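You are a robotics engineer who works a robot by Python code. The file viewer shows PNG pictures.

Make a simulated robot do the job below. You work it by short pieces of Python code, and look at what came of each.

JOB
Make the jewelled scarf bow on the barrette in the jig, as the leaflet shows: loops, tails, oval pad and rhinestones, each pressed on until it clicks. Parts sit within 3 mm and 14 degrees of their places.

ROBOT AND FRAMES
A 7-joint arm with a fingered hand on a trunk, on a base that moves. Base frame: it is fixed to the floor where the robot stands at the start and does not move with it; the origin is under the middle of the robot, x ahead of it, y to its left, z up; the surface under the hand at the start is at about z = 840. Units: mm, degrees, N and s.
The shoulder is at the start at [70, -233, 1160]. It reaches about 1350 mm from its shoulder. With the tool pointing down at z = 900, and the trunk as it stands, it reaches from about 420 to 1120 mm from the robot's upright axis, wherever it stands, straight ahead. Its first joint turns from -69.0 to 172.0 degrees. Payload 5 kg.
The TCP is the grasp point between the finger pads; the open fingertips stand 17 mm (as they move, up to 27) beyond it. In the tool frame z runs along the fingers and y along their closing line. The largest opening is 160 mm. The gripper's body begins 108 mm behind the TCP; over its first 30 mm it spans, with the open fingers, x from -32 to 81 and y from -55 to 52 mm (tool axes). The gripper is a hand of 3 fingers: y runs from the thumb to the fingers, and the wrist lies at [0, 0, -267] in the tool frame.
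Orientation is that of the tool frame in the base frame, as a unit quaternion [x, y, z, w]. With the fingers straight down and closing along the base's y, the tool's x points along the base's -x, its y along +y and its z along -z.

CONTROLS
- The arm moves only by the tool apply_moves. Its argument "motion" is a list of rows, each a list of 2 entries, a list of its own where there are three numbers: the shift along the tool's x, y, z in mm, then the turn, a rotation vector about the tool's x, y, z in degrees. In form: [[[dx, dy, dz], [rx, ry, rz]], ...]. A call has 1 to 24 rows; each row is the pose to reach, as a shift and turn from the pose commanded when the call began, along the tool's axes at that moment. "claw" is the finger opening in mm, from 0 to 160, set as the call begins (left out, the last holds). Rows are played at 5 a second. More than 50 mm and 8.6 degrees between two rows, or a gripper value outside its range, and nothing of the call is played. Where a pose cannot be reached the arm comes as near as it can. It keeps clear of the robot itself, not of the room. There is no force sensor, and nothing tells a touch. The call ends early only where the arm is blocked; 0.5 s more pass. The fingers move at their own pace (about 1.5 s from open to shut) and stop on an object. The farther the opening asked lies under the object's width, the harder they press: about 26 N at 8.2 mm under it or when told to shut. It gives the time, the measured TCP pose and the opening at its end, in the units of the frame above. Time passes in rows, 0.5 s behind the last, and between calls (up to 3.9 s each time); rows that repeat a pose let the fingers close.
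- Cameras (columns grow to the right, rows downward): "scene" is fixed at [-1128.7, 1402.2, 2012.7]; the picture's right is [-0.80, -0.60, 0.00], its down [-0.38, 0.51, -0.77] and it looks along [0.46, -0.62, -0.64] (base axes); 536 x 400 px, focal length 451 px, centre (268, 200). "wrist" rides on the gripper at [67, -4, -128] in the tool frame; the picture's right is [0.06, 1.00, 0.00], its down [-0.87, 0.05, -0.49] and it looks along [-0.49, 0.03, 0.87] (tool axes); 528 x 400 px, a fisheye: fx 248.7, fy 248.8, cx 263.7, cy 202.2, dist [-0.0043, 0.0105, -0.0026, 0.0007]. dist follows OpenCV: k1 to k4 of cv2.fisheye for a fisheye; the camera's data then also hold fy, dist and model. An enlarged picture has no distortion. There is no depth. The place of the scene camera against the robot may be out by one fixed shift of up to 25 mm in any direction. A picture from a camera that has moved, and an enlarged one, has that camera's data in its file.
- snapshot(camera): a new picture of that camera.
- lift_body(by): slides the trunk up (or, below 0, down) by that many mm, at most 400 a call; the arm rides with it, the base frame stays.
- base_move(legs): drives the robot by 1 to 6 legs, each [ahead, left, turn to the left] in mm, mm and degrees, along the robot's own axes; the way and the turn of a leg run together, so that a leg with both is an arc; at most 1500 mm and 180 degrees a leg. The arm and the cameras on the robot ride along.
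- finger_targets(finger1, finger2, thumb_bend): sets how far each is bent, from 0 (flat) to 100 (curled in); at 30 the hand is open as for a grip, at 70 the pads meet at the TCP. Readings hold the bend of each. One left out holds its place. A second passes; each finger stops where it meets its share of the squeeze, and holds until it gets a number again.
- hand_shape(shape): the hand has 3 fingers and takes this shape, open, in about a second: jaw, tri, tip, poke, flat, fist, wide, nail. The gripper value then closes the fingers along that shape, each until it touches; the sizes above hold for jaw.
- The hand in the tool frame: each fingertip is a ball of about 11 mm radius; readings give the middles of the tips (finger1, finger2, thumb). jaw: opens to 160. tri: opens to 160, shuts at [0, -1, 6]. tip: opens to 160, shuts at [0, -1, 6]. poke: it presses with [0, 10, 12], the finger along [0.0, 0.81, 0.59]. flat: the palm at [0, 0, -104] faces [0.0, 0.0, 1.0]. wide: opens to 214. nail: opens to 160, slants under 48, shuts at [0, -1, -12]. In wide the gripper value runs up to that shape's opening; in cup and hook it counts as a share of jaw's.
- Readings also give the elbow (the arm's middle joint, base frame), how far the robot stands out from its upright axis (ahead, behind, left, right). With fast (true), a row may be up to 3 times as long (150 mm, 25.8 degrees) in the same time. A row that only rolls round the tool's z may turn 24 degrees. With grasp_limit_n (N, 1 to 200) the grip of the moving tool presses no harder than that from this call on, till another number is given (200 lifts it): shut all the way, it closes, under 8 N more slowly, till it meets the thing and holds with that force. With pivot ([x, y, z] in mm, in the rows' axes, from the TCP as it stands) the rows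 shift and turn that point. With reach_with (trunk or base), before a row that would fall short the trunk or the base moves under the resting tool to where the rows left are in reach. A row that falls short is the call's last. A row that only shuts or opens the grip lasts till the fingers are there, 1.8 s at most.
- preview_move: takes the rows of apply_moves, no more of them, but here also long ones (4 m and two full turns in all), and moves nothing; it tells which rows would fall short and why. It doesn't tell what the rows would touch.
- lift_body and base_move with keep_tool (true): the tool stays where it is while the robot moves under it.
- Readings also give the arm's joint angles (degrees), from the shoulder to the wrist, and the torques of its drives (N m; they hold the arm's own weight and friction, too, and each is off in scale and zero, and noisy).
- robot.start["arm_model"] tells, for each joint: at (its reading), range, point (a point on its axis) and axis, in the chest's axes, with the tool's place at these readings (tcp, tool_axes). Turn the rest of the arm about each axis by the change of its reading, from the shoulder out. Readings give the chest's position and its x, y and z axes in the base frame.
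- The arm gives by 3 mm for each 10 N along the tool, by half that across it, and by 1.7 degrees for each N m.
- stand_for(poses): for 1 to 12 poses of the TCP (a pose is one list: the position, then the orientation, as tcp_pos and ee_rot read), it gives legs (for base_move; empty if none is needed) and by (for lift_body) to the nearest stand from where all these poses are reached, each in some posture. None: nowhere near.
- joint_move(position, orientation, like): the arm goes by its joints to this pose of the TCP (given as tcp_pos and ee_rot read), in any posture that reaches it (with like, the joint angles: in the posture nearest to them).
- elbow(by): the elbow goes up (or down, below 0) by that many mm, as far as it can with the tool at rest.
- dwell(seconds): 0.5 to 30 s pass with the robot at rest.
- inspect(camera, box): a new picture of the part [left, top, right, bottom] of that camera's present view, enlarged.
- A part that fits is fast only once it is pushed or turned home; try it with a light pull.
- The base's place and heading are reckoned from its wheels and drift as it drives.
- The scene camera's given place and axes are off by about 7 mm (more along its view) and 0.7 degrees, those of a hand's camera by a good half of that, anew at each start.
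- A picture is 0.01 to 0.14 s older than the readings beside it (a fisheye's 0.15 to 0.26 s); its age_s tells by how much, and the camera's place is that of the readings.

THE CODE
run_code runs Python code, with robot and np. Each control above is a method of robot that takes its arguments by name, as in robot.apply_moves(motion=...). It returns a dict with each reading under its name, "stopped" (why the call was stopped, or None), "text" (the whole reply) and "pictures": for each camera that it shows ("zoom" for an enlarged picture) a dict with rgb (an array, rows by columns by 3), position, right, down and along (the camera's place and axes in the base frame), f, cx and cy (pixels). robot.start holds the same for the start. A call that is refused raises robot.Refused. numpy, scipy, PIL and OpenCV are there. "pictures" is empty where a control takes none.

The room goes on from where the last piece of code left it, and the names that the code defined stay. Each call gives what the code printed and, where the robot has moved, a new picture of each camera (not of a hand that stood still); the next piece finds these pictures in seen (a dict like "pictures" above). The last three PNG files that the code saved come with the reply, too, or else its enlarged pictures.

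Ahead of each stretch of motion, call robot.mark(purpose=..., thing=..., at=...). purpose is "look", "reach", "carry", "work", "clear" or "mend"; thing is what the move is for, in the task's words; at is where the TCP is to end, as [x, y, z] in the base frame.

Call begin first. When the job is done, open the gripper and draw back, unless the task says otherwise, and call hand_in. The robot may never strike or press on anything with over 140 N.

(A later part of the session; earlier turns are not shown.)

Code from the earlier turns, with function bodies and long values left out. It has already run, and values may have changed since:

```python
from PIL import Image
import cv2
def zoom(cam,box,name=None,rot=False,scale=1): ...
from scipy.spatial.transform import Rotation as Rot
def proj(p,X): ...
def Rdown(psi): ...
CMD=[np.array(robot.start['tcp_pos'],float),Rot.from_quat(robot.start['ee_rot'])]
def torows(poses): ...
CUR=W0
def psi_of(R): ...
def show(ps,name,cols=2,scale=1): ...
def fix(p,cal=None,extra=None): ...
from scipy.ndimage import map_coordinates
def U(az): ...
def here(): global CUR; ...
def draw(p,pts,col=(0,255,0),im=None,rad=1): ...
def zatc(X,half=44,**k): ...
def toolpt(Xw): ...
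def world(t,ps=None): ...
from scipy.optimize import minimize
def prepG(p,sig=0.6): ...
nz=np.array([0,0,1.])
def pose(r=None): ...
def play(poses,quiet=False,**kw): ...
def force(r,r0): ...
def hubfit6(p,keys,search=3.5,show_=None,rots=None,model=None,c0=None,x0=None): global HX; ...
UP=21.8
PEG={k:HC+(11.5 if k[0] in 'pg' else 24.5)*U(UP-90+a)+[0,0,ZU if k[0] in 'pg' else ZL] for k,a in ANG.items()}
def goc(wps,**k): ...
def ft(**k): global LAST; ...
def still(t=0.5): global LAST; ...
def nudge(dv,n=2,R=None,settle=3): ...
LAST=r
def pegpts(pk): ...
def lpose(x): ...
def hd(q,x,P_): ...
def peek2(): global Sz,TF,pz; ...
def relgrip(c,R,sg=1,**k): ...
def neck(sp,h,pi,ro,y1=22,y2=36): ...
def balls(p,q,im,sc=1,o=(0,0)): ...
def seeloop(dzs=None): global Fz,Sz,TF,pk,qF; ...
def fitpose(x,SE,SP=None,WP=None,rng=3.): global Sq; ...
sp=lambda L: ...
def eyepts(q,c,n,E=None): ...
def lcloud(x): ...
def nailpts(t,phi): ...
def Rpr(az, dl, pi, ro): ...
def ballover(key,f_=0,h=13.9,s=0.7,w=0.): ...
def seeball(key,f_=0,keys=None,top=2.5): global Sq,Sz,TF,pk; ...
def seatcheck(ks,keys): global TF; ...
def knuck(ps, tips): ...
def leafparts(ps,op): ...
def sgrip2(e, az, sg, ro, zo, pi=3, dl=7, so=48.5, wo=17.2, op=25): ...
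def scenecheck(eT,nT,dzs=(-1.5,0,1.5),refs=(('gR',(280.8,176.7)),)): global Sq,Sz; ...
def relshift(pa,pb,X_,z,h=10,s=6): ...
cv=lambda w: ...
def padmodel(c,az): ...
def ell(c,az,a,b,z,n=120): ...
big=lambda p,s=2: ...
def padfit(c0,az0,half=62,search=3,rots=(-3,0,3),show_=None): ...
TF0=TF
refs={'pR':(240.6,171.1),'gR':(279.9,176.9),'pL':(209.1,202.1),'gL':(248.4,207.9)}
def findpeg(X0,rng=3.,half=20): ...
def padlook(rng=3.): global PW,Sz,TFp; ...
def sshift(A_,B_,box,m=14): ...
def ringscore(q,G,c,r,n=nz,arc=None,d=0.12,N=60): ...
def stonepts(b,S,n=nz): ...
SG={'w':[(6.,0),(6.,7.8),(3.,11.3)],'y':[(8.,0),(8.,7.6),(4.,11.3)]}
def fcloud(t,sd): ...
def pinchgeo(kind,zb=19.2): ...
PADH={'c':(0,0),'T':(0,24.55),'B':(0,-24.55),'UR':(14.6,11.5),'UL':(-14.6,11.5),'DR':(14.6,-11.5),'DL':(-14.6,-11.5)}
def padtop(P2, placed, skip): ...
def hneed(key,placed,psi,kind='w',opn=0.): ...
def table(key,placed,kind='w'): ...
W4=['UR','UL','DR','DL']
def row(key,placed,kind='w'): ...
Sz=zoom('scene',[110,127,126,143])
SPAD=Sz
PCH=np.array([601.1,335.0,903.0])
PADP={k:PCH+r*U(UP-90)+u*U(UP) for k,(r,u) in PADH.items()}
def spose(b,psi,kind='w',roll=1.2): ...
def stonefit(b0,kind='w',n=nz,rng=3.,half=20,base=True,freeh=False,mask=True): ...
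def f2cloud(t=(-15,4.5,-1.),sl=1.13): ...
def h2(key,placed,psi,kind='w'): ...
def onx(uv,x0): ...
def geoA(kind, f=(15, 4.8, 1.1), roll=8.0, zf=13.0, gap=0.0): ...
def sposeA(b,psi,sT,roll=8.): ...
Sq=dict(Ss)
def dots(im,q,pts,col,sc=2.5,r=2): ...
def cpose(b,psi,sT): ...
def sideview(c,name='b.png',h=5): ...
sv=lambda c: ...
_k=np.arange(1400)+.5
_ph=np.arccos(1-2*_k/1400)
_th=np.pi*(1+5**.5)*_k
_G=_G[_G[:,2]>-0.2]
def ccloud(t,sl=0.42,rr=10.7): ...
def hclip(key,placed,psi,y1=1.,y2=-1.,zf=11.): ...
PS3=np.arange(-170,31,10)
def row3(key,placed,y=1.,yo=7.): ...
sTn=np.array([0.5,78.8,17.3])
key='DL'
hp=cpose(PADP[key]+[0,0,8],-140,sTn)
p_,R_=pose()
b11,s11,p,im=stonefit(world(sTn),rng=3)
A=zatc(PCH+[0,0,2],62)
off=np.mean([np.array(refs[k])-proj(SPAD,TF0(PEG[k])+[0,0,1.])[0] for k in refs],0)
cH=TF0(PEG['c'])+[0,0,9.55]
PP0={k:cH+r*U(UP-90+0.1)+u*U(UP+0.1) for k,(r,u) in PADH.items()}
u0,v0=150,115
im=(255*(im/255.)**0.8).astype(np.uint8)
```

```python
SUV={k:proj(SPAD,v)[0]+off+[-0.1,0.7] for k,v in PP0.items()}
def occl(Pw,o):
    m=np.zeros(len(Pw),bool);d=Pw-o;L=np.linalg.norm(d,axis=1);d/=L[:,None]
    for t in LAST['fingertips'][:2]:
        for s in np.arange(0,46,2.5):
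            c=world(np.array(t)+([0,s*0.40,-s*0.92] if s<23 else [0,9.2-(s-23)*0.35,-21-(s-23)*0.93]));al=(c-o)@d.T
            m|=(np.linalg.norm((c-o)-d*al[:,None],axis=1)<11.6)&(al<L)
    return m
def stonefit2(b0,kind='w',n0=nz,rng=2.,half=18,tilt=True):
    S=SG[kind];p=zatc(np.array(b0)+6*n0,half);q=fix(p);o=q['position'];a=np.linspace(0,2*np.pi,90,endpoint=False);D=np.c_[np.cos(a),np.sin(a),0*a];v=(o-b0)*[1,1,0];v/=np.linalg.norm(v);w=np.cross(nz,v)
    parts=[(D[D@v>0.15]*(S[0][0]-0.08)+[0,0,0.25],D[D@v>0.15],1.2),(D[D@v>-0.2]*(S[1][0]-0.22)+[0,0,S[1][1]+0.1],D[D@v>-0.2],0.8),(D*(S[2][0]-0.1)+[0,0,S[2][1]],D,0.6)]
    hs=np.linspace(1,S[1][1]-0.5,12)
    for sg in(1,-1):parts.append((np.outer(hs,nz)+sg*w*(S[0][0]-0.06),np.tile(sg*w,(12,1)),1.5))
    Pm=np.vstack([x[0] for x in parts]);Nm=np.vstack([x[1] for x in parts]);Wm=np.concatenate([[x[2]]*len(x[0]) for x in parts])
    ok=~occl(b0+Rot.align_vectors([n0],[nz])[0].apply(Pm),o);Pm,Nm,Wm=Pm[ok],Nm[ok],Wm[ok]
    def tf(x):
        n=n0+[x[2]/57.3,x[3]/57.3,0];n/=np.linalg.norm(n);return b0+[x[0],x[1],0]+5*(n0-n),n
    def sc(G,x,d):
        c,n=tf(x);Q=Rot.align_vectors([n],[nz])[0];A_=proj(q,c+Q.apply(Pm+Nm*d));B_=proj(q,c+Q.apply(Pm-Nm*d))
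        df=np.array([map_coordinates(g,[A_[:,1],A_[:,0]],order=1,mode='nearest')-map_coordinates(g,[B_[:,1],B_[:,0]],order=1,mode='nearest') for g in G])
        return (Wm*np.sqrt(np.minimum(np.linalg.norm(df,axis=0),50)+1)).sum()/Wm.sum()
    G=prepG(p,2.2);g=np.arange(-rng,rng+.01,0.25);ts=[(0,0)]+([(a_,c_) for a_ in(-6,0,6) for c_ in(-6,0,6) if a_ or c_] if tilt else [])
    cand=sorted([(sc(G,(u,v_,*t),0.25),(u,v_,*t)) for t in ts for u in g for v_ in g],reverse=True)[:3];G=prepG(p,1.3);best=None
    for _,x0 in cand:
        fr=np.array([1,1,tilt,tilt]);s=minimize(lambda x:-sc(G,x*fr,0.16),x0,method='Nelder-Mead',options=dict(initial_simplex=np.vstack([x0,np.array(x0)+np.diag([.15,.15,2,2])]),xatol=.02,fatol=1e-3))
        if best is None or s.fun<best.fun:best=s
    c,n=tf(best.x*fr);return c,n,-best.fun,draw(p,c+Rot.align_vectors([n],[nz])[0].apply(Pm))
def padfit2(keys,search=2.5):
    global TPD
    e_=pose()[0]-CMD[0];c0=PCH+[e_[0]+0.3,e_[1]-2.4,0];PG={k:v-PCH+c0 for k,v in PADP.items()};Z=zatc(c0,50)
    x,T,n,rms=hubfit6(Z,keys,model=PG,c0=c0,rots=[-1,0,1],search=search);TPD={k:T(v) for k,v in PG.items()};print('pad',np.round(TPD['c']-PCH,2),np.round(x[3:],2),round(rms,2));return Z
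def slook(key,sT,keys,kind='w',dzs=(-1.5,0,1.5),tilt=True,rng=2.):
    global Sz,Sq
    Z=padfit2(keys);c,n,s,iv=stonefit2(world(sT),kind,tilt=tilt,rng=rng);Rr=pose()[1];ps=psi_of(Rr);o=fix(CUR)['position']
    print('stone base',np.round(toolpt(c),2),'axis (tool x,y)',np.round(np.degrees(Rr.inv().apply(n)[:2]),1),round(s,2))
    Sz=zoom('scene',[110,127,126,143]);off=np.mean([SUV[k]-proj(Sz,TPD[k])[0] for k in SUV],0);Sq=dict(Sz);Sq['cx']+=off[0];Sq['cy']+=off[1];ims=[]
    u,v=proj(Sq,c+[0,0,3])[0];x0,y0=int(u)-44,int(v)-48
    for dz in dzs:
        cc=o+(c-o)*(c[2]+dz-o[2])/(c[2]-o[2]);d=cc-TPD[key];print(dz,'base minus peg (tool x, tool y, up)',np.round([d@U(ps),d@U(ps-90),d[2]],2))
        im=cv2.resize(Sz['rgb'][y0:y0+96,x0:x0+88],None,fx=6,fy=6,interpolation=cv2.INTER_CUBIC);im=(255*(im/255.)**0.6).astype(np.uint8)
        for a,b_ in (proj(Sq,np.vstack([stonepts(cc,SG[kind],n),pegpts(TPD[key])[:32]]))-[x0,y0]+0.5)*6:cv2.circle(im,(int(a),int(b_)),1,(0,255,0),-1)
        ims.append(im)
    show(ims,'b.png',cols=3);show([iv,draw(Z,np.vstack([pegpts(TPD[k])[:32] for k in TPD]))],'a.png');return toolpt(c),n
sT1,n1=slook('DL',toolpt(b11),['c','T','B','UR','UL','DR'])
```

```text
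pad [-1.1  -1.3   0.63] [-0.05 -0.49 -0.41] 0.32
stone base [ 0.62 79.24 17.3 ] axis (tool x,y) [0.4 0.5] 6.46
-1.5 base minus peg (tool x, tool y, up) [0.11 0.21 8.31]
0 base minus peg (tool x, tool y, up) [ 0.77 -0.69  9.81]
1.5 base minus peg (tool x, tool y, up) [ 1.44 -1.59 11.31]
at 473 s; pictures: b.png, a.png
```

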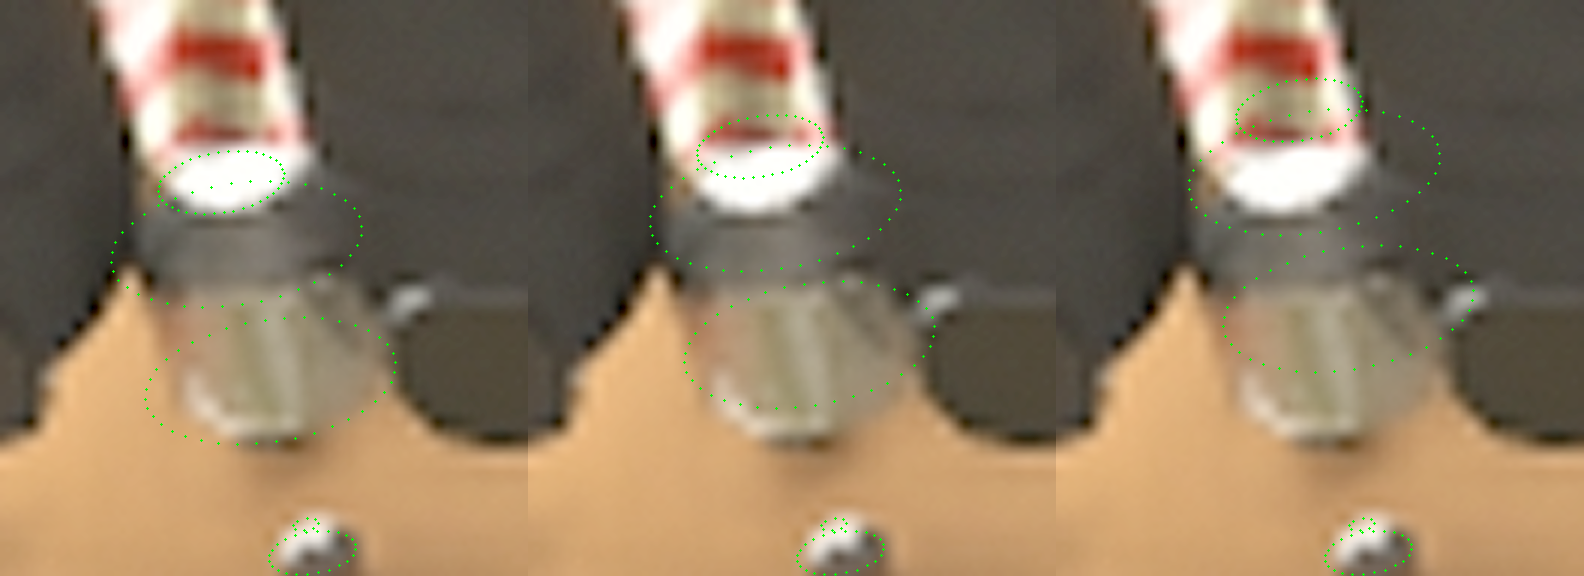

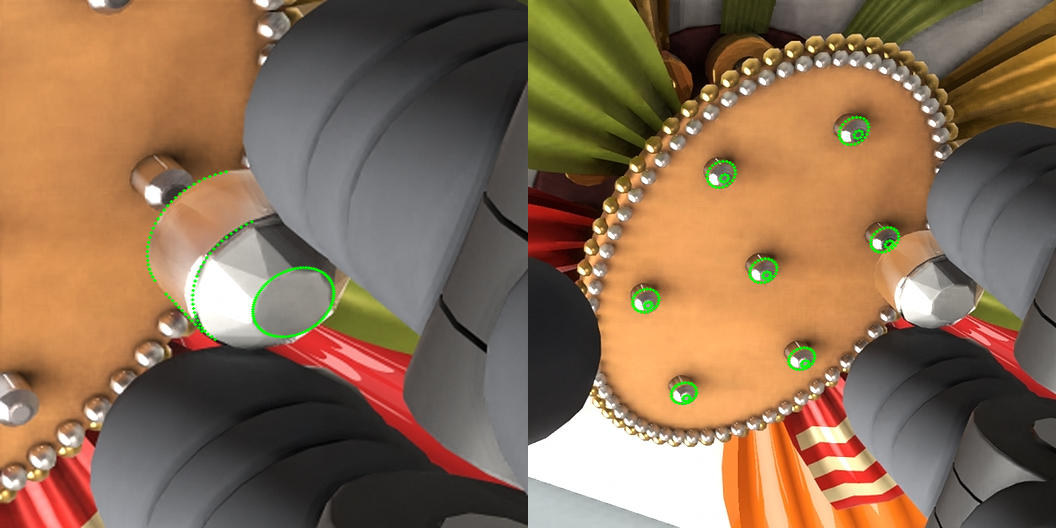

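```python
ps=psi_of(pose()[1]);nudge(-0.15*U(ps)-0.15*U(ps-90)+[0,0,-6.4],n=2,settle=3)
sT1,n1=slook('DL',sT1,['c','T','B','UR','UL','DR'],dzs=(-2.4,-1.4,-0.4),rng=0.75)
```

```text
t 474.2 tcp [635.3 282.3 922.5] psi -140.4 err [-1.4  1.5 -0. ] rot err [-0.13  0.22  0.01] w 57.3 stop None
  tips [[15.2, 82.7, 6.2], [-15.8, 80.2, 7.4], [0.4, 14.7, -11.8]] bend [34.0, 35.0, 85.0]
  q [121.0, 15.5, -115.8, 107.6, -65.4, 23.3, 72.1] tq [45.56, 3.95, 15.17, -7.13, -0.25, -0.03, 0.01]
pad [-1.45 -1.73 -1.19] [-0.24 -0.86 -0.4 ] 0.29
stone base [ 0.74 79.21 17.3 ] axis (tool x,y) [-1.5  1.2] 6.62
-2.4 base minus peg (tool x, tool y, up) [-0.94  0.8   0.58]
-1.4 base minus peg (tool x, tool y, up) [-0.5   0.2   1.58]
-0.4 base minus peg (tool x, tool y, up) [-0.05 -0.4   2.58]
at 474 s; pictures: scene, wrist, b.png, a.png
```

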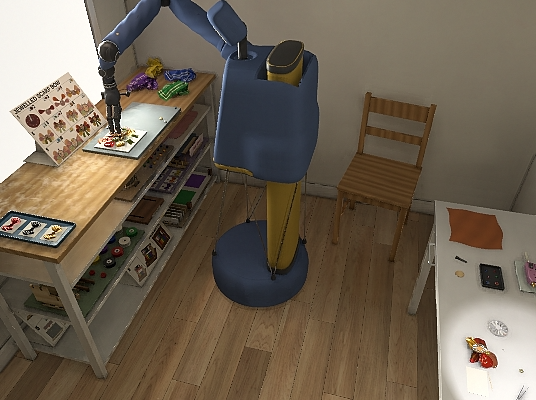

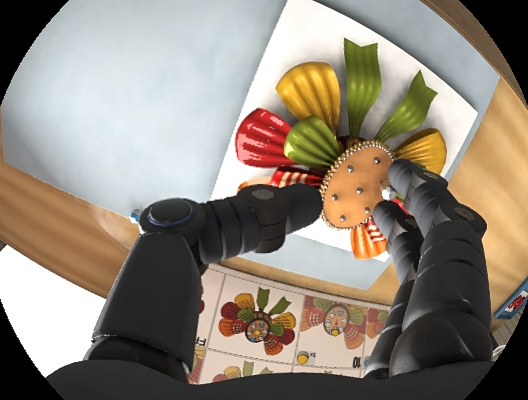

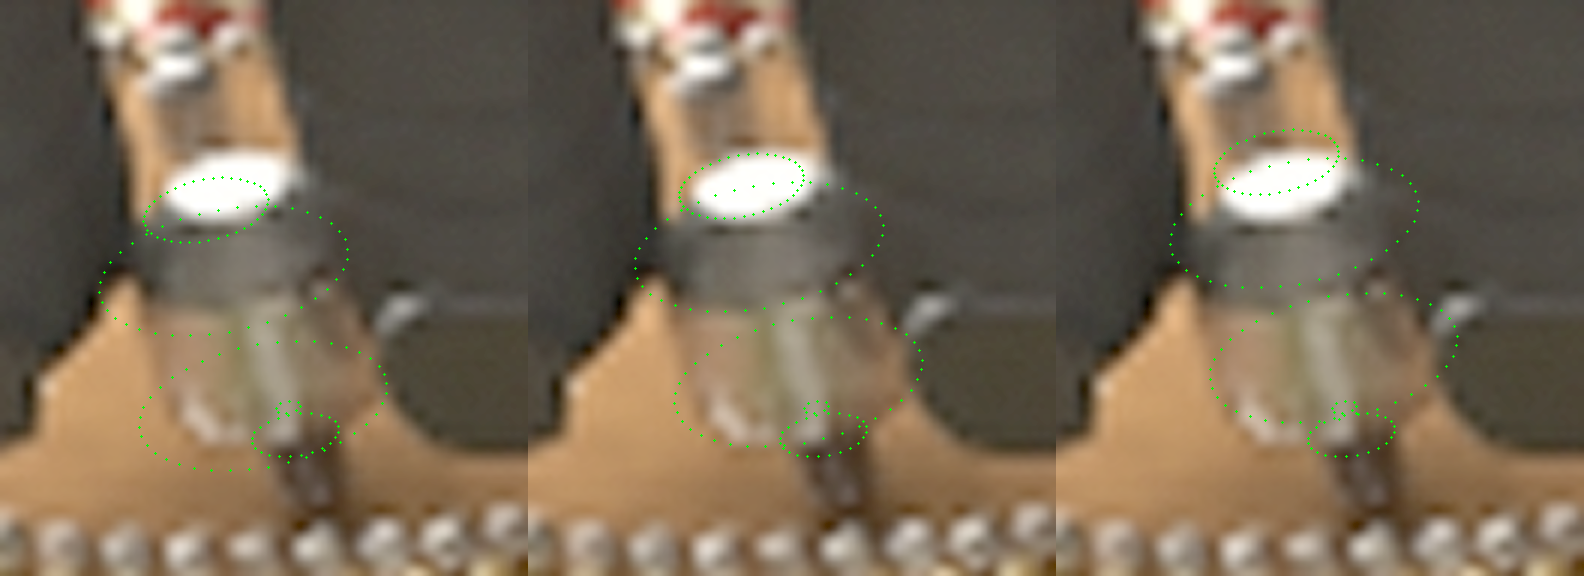

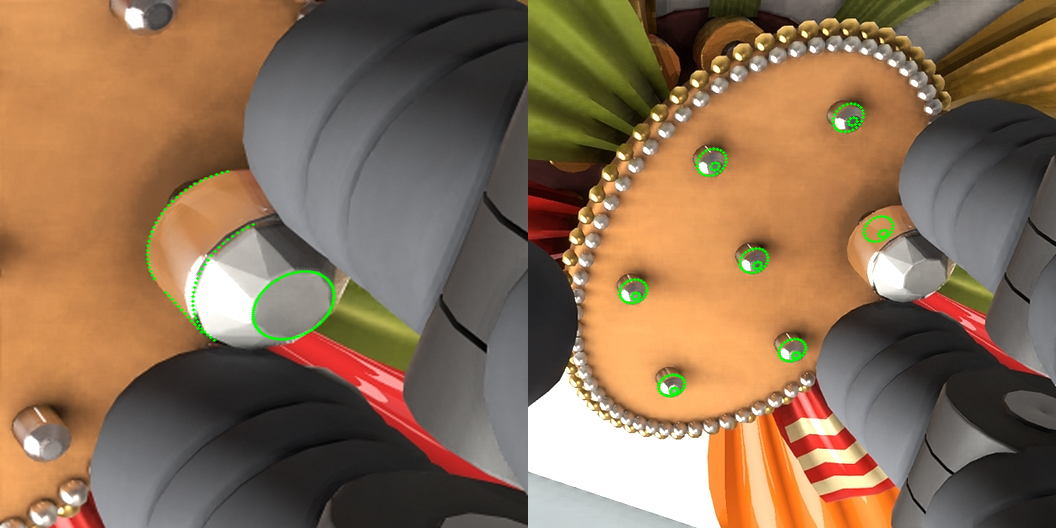

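```python
R0=dict(LAST);p0,Rc=CMD[0].copy(),CMD[1];dv=0.35*U(ps)-0.1*U(ps-90)
play([(p0+dv-[0,0,z],Rc) for z in (0.7,2,3.6,5.2,5.202,5.204,5.206)]);print('force',force(LAST,R0))
sT2,n2=slook('DL',sT1,['c','T','B','UR','UL','DR'],dzs=(-1.4,-0.4,0.6),rng=1.5)
```

```text
t 476.1 tcp [635.7 281.6 916.7] psi -140.4 err [-0.8  1.1 -0.6] rot err [-0.24  0.18  0.01] w 56.0 stop None
  tips [[14.9, 81.5, 7.4], [-15.1, 81.6, 6.1], [0.4, 14.7, -11.8]] bend [34.0, 34.0, 85.0]
  q [120.6, 15.5, -115.9, 107.8, -65.2, 22.8, 72.2] tq [46.72, 3.15, 14.91, -7.48, -0.39, 0.09, -0.05]
force [ 0.4  0.4 -1.4]
pad [-0.47  0.1  -0.25] [-0.07 -1.07 -0.46] 0.39
stone base [-1.09 80.07 17.27] axis (tool x,y) [ 5.5 -1. ] 6.48
-1.4 base minus peg (tool x, tool y, up) [-1.46  0.92 -4.05]
-0.4 base minus peg (tool x, tool y, up) [-1.    0.31 -3.05]
0.6 base minus peg (tool x, tool y, up) [-0.55 -0.29 -2.05]
at 476 s; pictures: scene, wrist, b.png, a.png
```

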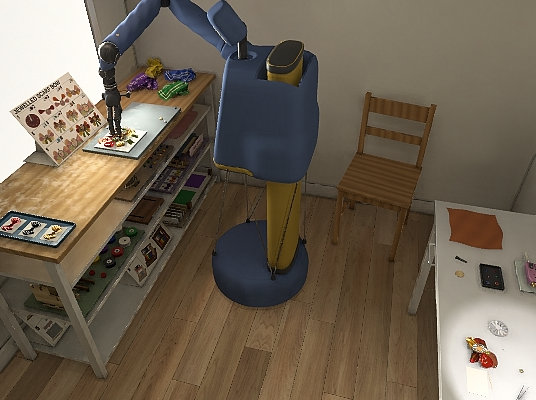

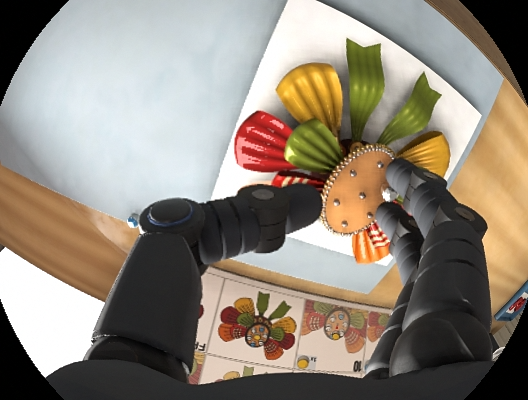

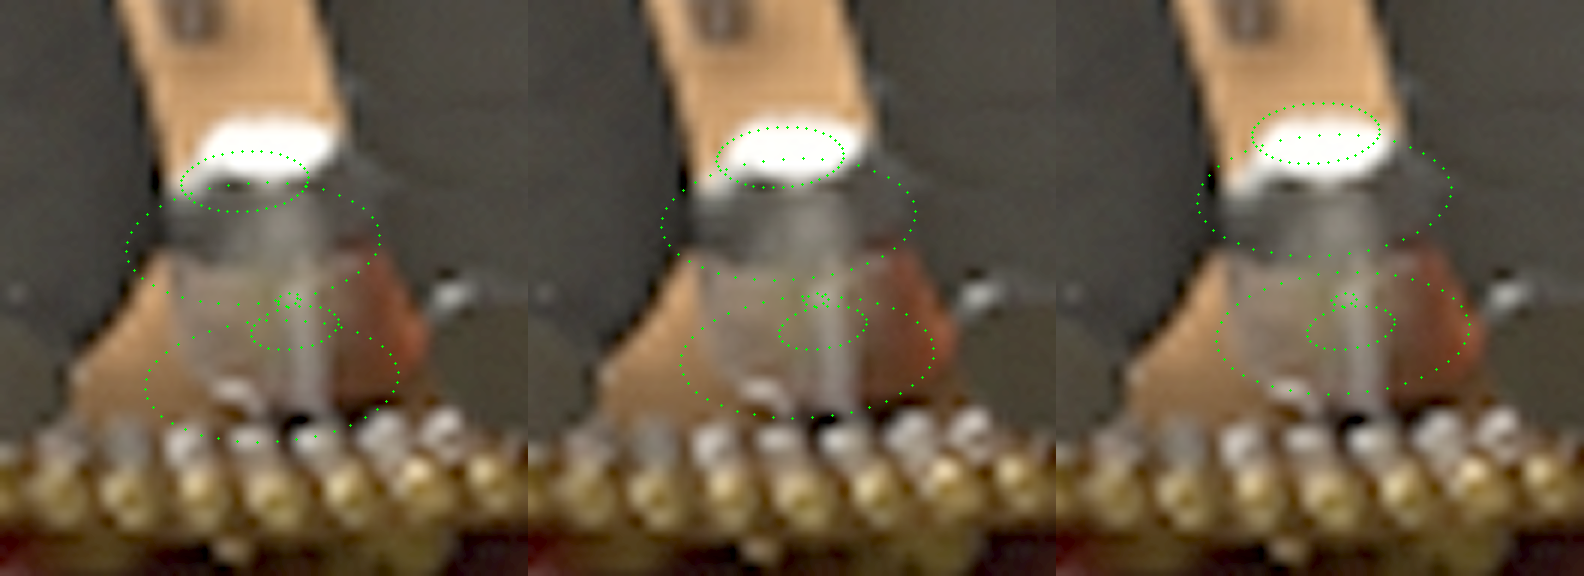

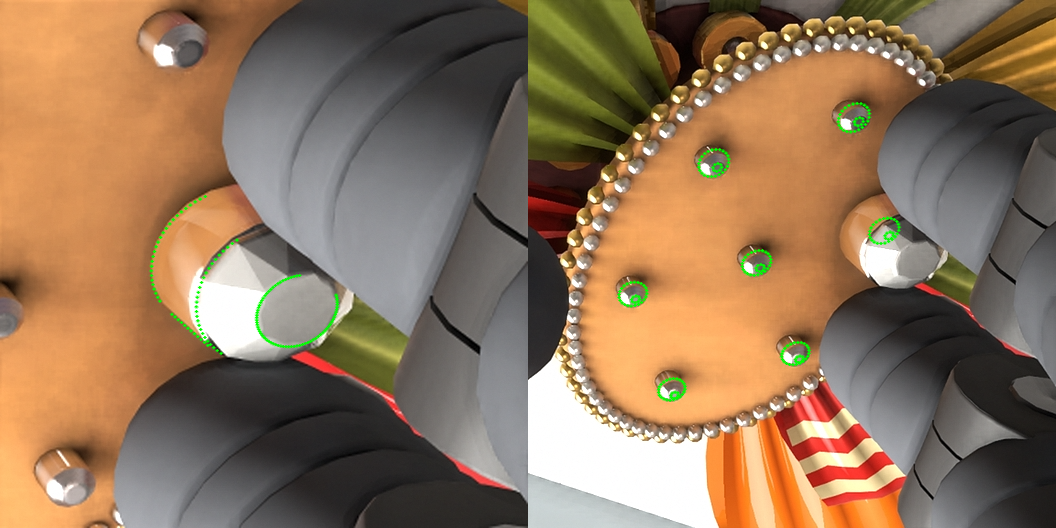

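```python
robot.mark(purpose='clear',thing='white rhinestone',at=[float(v) for v in pose()[0]+[0,0,14]])
p0,Rc=CMD[0].copy(),CMD[1]
ft(finger1=30,finger2=38);still(0.5);print(LAST['fingertips'])
sT3,n3=slook('DL',sT2,['c','T','B','UR','UL','DR'],dzs=(-1,0,1),rng=2)
```

```text
t 477.0 tcp [635.6 281.6 916.9] psi -140.4 err [-0.9  1.1 -0.4] rot err [-0.24  0.18  0.01] w 55.8 stop None
  tips [[15.1, 81.0, 9.2], [-14.8, 80.5, 5.8], [0.4, 14.7, -11.8]] bend [35.0, 36.0, 85.0]
  q [120.6, 15.6, -115.9, 107.8, -65.2, 22.9, 72.2] tq [46.26, 3.2, 13.37, -8.03, -0.33, -0.04, 0.11]
[[15.1, 81.0, 9.2], [-14.8, 80.5, 5.8], [0.4, 14.7, -11.8]]
pad [-0.27  0.11 -0.48] [-0.17 -1.2  -0.58] 0.4
stone base [-1.16 79.73 17.18] axis (tool x,y) [ 8.8 -6.6] 6.31
-1 base minus peg (tool x, tool y, up) [-1.06  0.61 -2.96]
0 base minus peg (tool x, tool y, up) [-0.6   0.   -1.96]
1 base minus peg (tool x, tool y, up) [-0.14 -0.6  -0.96]
at 478 s; pictures: scene, wrist, b.png, a.png
```

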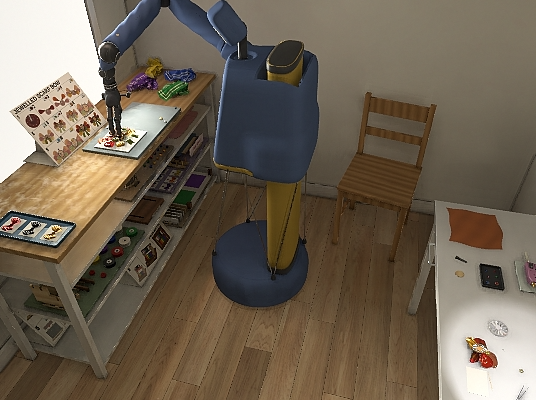

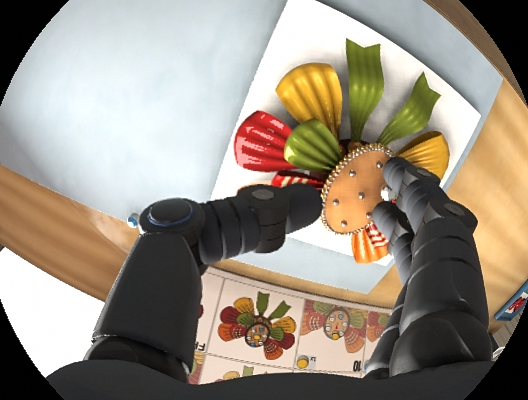

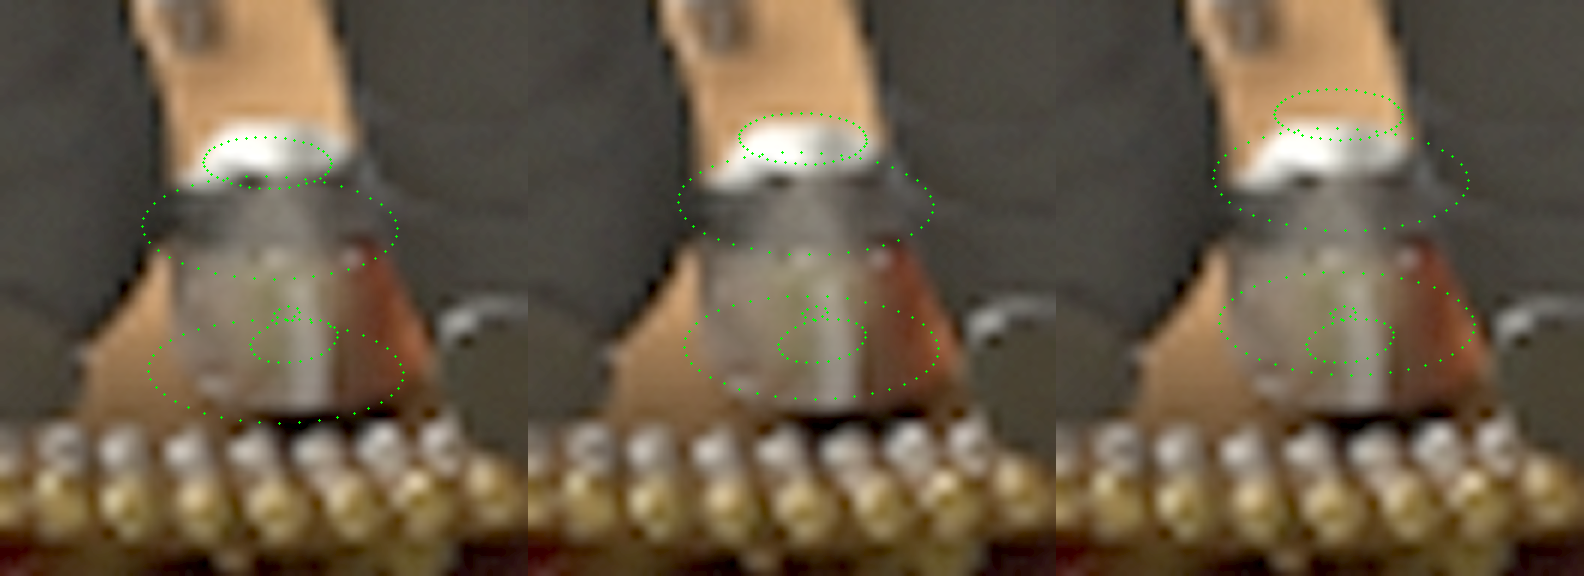

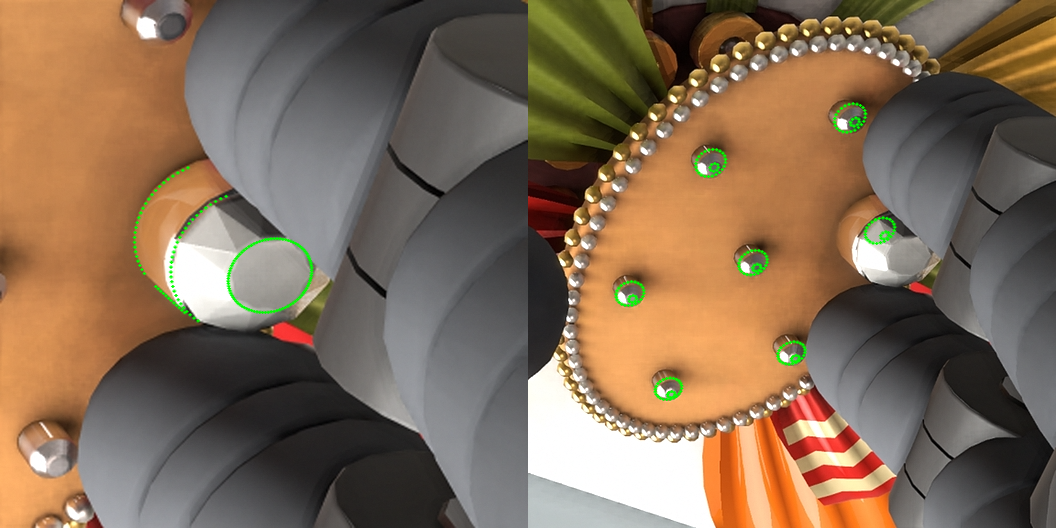

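```python
here()
print(sT3)
tp_,n_=slook('DL',sT3,['c','T','B','UL','UR','DR'] if False else [k for k in ['c','UR','DR','T','B','UL'] if k in TPD],dzs=(-2.6,-1.3,0),rng=1.5)
print(list(TPD))
z=zatc(world(sT3)+[0,0,6],40)
show([z['rgb']],'c.png')
```

```text
[-1.15946465 79.73144242 17.17594772]
pad [-0.28  0.17 -0.57] [-0.05 -1.24 -0.68] 0.44
stone base [-1.04 79.68 17.09] axis (tool x,y) [ 8.4 -6.6] 6.32
-2.6 base minus peg (tool x, tool y, up) [-1.61  1.45 -4.39]
-1.3 base minus peg (tool x, tool y, up) [-1.02  0.66 -3.09]
0 base minus peg (tool x, tool y, up) [-0.42 -0.12 -1.79]
['c', 'T', 'B', 'UR', 'UL', 'DR', 'DL']
at 478 s; pictures: b.png, a.png, c.png
```

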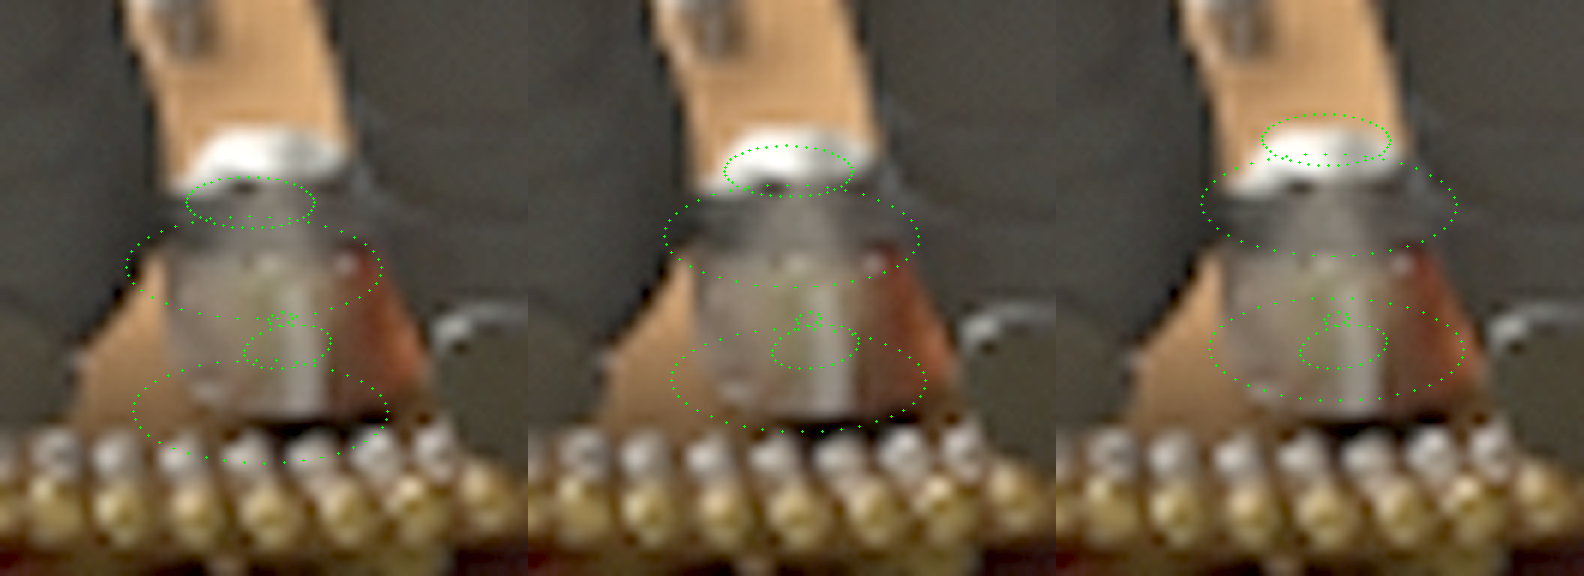

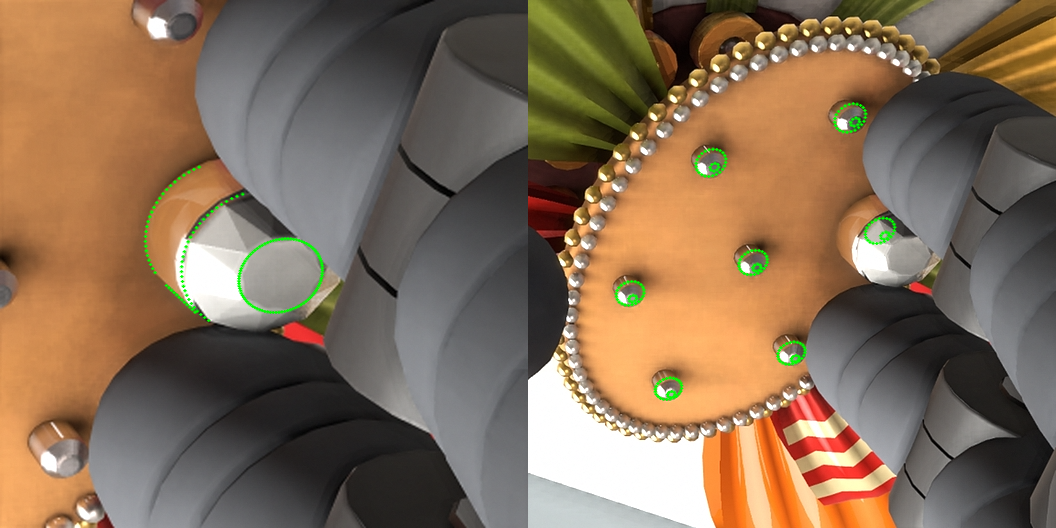

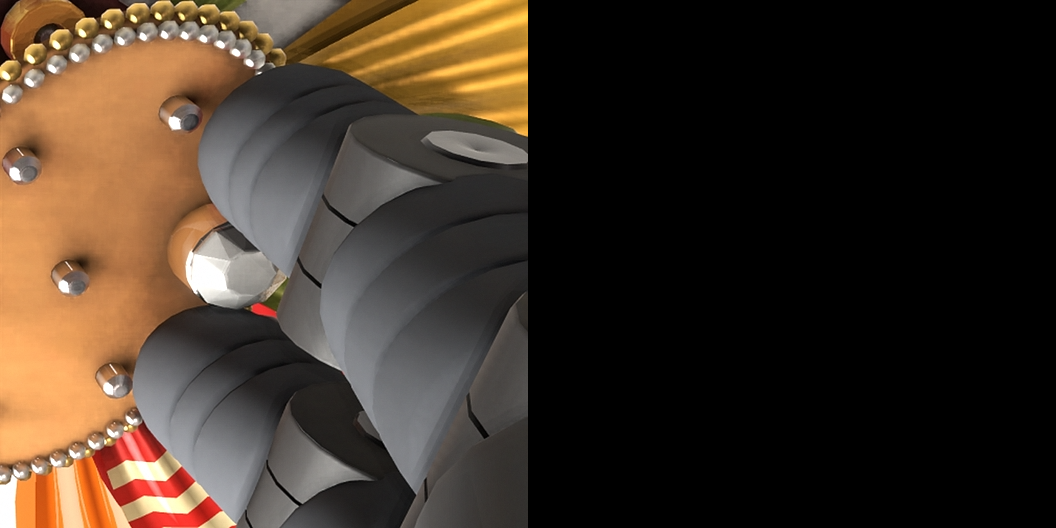

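```python
robot.mark(purpose='work',thing='white rhinestone (lower left): press it home',at=[635.6,281.6,913.0])
r=ft(finger1=35,finger2=35.3)
print(r['fingertips'],r['bend'])
here()
KEYS=['c','UR','DR','T','B','UL']
tp_,n_=slook('DL',sT3,KEYS,dzs=(-1.5,-0.5,0.5),rng=1.5)
```

```text
t 478.8 tcp [635.7 281.6 916.8] psi -140.2 err [-0.8  1.1 -0.5] rot err [ 0.02  0.15 -0.14] w 55.7 stop None
  tips [[14.1, 81.1, 5.8], [-15.4, 82.8, 6.2], [0.4, 14.7, -11.8]] bend [35.0, 34.0, 85.0]
  q [120.6, 15.5, -115.9, 107.8, -65.2, 22.8, 72.2] tq [47.37, 2.98, 15.27, -6.45, -0.21, 0.09, 0.04]
[[14.1, 81.1, 5.8], [-15.4, 82.8, 6.2], [0.4, 14.7, -11.8]] [35.0, 34.0, 85.0]
pad [-0.52 -0.22 -0.12] [-0.32 -0.96 -0.38] 0.33
stone base [-0.54 80.17 17.16] axis (tool x,y) [ 5.3 -1. ] 6.66
-1.5 base minus peg (tool x, tool y, up) [-1.19  1.33 -4.16]
-0.5 base minus peg (tool x, tool y, up) [-0.74  0.73 -3.16]
0.5 base minus peg (tool x, tool y, up) [-0.28  0.12 -2.16]
at 479 s; pictures: scene, wrist, b.png, a.png
```

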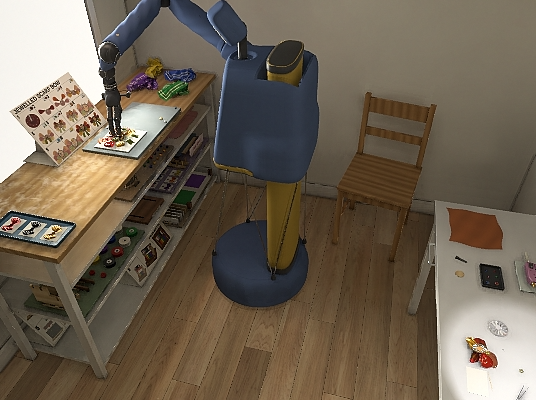

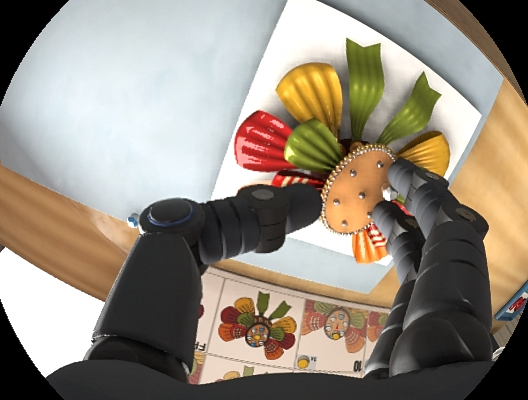

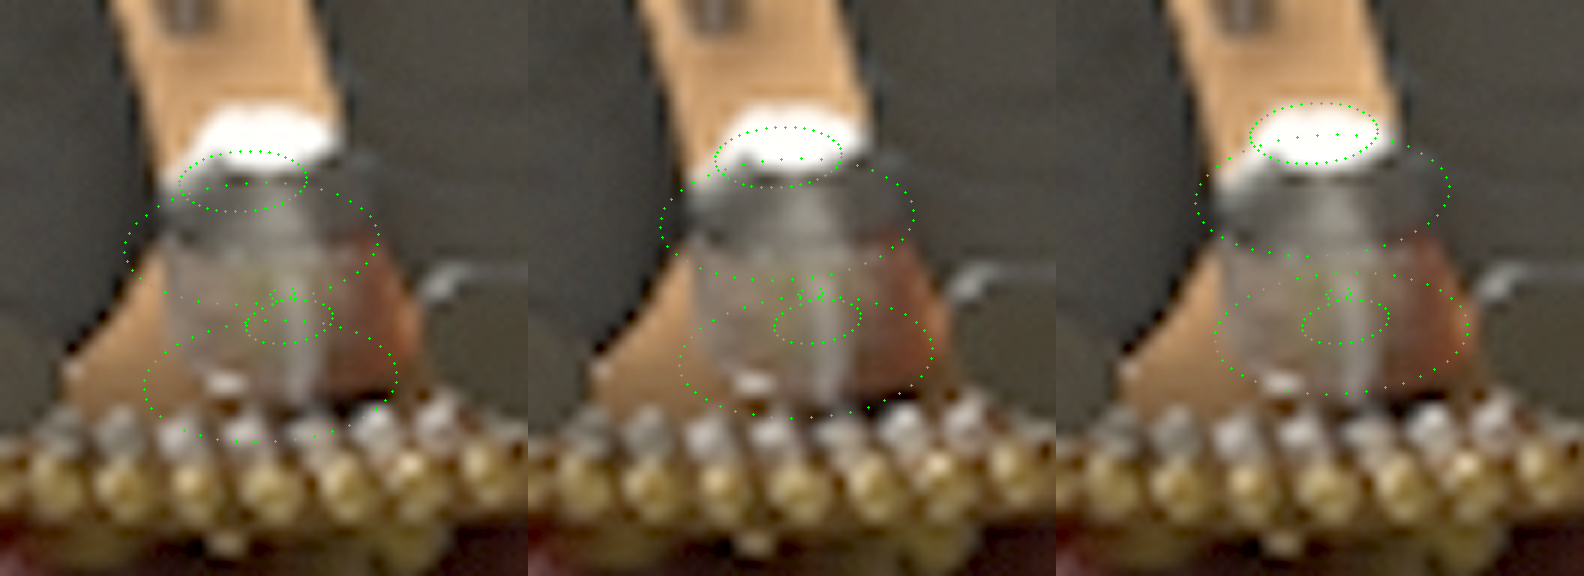

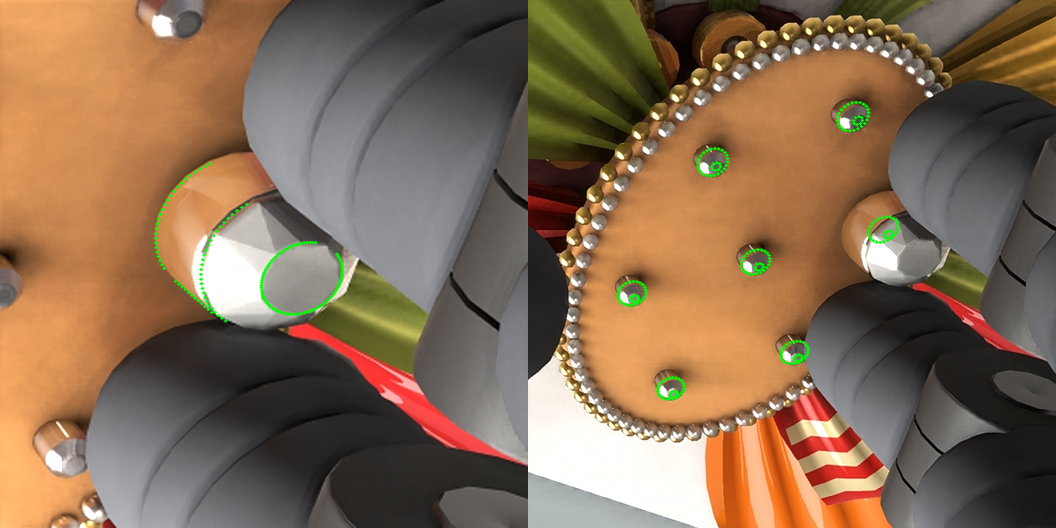

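```python
r_free=LAST
ps=psi_of(pose()[1])
r=nudge(-0.4*U(ps)+[0,0,-4.5],n=4,settle=3)
print(force(r,r_free))
tp_,n_=slook('DL',[-0.5,80.2,17],KEYS,dzs=(-1.,0,1.),rng=1.5)
```

```text
t 480.4 tcp [635.7 283.4 914.2] psi -140.4 err [-1.1  2.7  1.4] rot err [-0.6   0.17  0.01] w 55.2 stop None
  tips [[14.1, 81.1, 5.8], [-14.5, 80.3, 5.7], [0.4, 14.7, -11.8]] bend [35.0, 35.0, 85.0]
  q [120.3, 15.8, -115.9, 107.7, -65.0, 22.6, 72.1] tq [45.02, 1.7, 12.42, -6.08, -0.65, -0.15, -0.04]
[-0.9  1.1  4.7]
pad [-1.71 -0.32 -0.83] [-0.45 -0.82 -0.24] 0.43
stone base [-0.87 80.66 16.99] axis (tool x,y) [-2.7  0.8] 6.47
-1.0 base minus peg (tool x, tool y, up) [-1.88  1.73 -5.56]
0 base minus peg (tool x, tool y, up) [-1.42  1.11 -4.56]
1.0 base minus peg (tool x, tool y, up) [-0.96  0.48 -3.56]
at 481 s; pictures: scene, wrist, b.png, a.png
```

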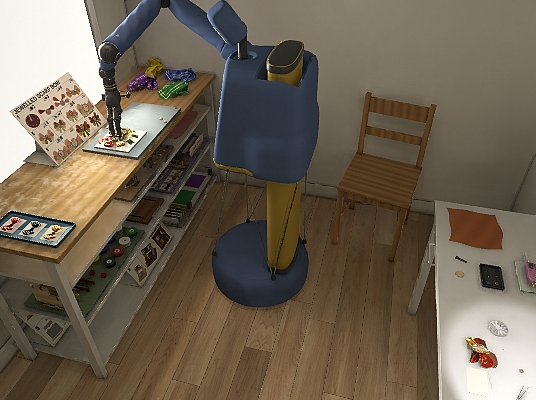

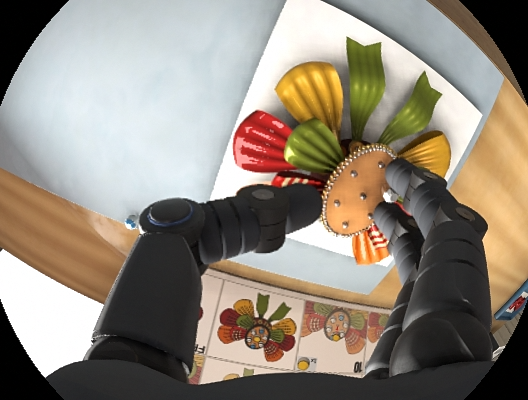

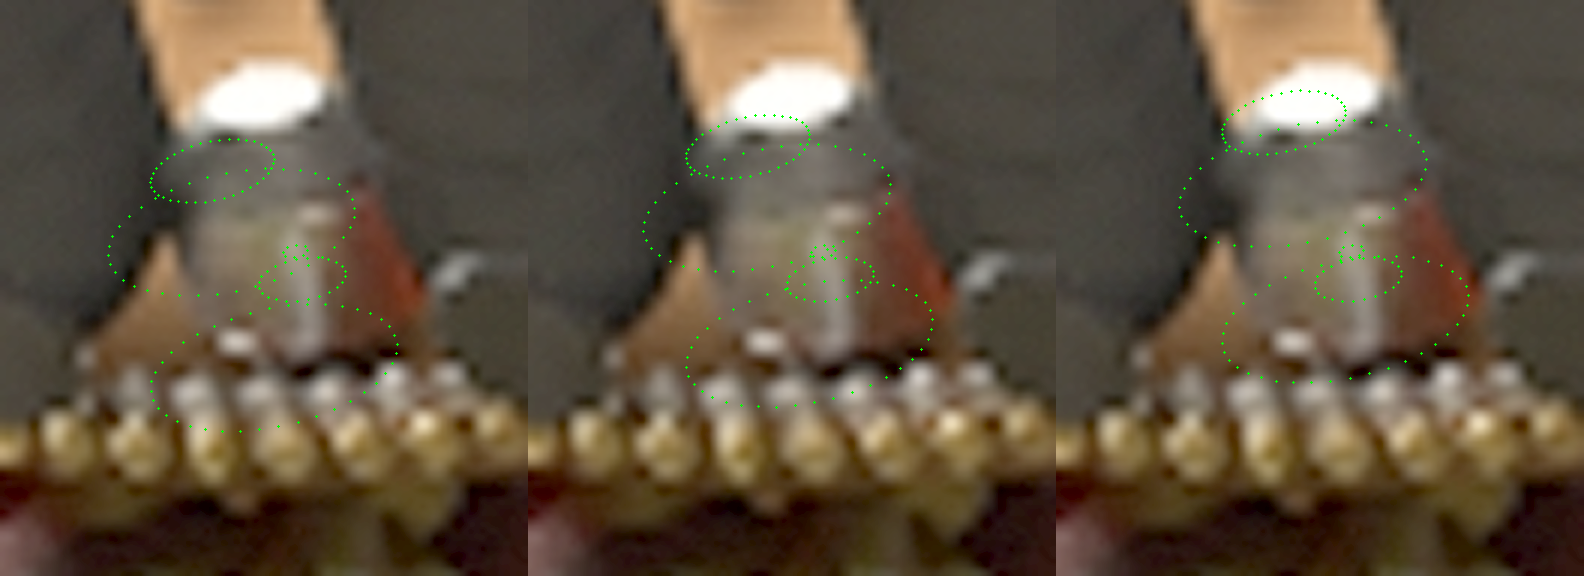

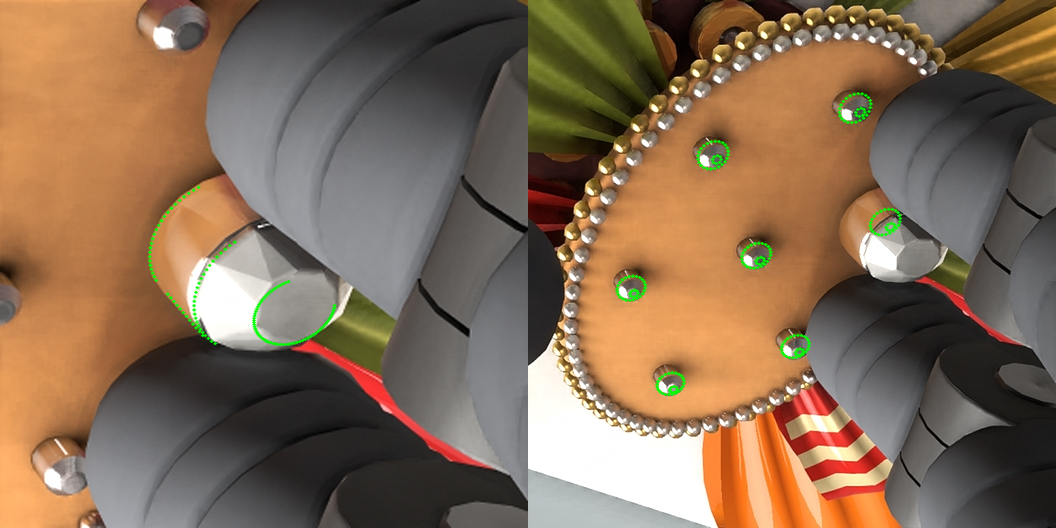

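```python
for k in TPD: print(k,np.round(toolpt(TPD[k]),2))
print(CMD[0],psi_of(CMD[1]))
```

```text
c [-5.79 62.13 11.96]
T [-29.11  54.47  11.53]
B [17.53 69.79 12.4 ]
UR [-12.15  44.68  11.49]
UL [-21.28  72.41  12.03]
DR [ 9.69 51.85 11.9 ]
DL [ 0.57 79.59 12.43]
[636.83034975 280.74022922 912.79705874] -140.36687323655252
at 481 s; pictures: none, as the robot has not moved
```

```python
robot.mark(purpose='clear',thing='white rhinestone (lower left): open the finger clip',at=[651,293,917])
p0,R0_=CMD[0].copy(),CMD[1];piv=p0+R0_.apply([0.3,80.2,0]);rows=[]
for a,dz in [(2,0.8),(5,1.6),(8.5,2.2),(11,2.8),(12,3.4),(12,4.0),(12,4.001),(12,4.002),(12,4.003)]:
    Q=Rot.from_euler('z',a,degrees=True);rows.append((piv+Q.apply(p0-piv)+[0,0,dz],Q*R0_))
print(rows[-1][0]);print(robot.preview_move(motion=torows(rows))['text'][:200])
r=play(rows,grasp_limit_n=200)
print(force(r,r_free))
tp_,n_=slook('DL',[-0.3,80.3,16.5],KEYS,dzs=(-1.,0,1.),rng=1.5)
for k in ['DL','UL','B']: print(k,np.round(toolpt(TPD[k]),2))
```

```text
[648.50919382 292.76991823 916.80005874]
every row is in reach
fingertips at the last pose, as now bent (base frame): [[576.0, 333.0, 910.0], [595.0, 357.0, 910.0], [636.0, 305.0, 928.0]]
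t 482.9 tcp [647.9 295.  916.8] psi -128.5 err [-0.6  2.2 -0. ] rot err [-0.16 -0.03  0.09] w 56.4 stop None
  tips [[15.3, 83.1, 3.1], [-15.1, 79.7, 4.2], [-0.2, 16.8, -14.0]] bend [34.0, 35.0, 85.0]
  q [121.2, 14.1, -117.7, 105.4, -63.6, 23.8, 59.5] tq [47.22, 2.57, 14.89, -7.12, -0.21, -0.07, 0.09]
[-0.7 -0.1  0.5]
pad [-1.01 -0.8  -0.02] [-0.38 -0.3  -0.08] 0.3
stone base [ 0.95 80.44 16.43] axis (tool x,y) [-9.7  0.2] 6.53
-1.0 base minus peg (tool x, tool y, up) [-0.69  1.21 -3.36]
0 base minus peg (tool x, tool y, up) [-0.25  0.59 -2.36]
1.0 base minus peg (tool x, tool y, up) [ 0.2  -0.02 -1.36]
DL [ 1.2  79.85 14.07]
UL [-18.74  68.39  13.98]
B [19.79 73.69 14.01]
at 483 s; pictures: scene, wrist, b.png, a.png
```

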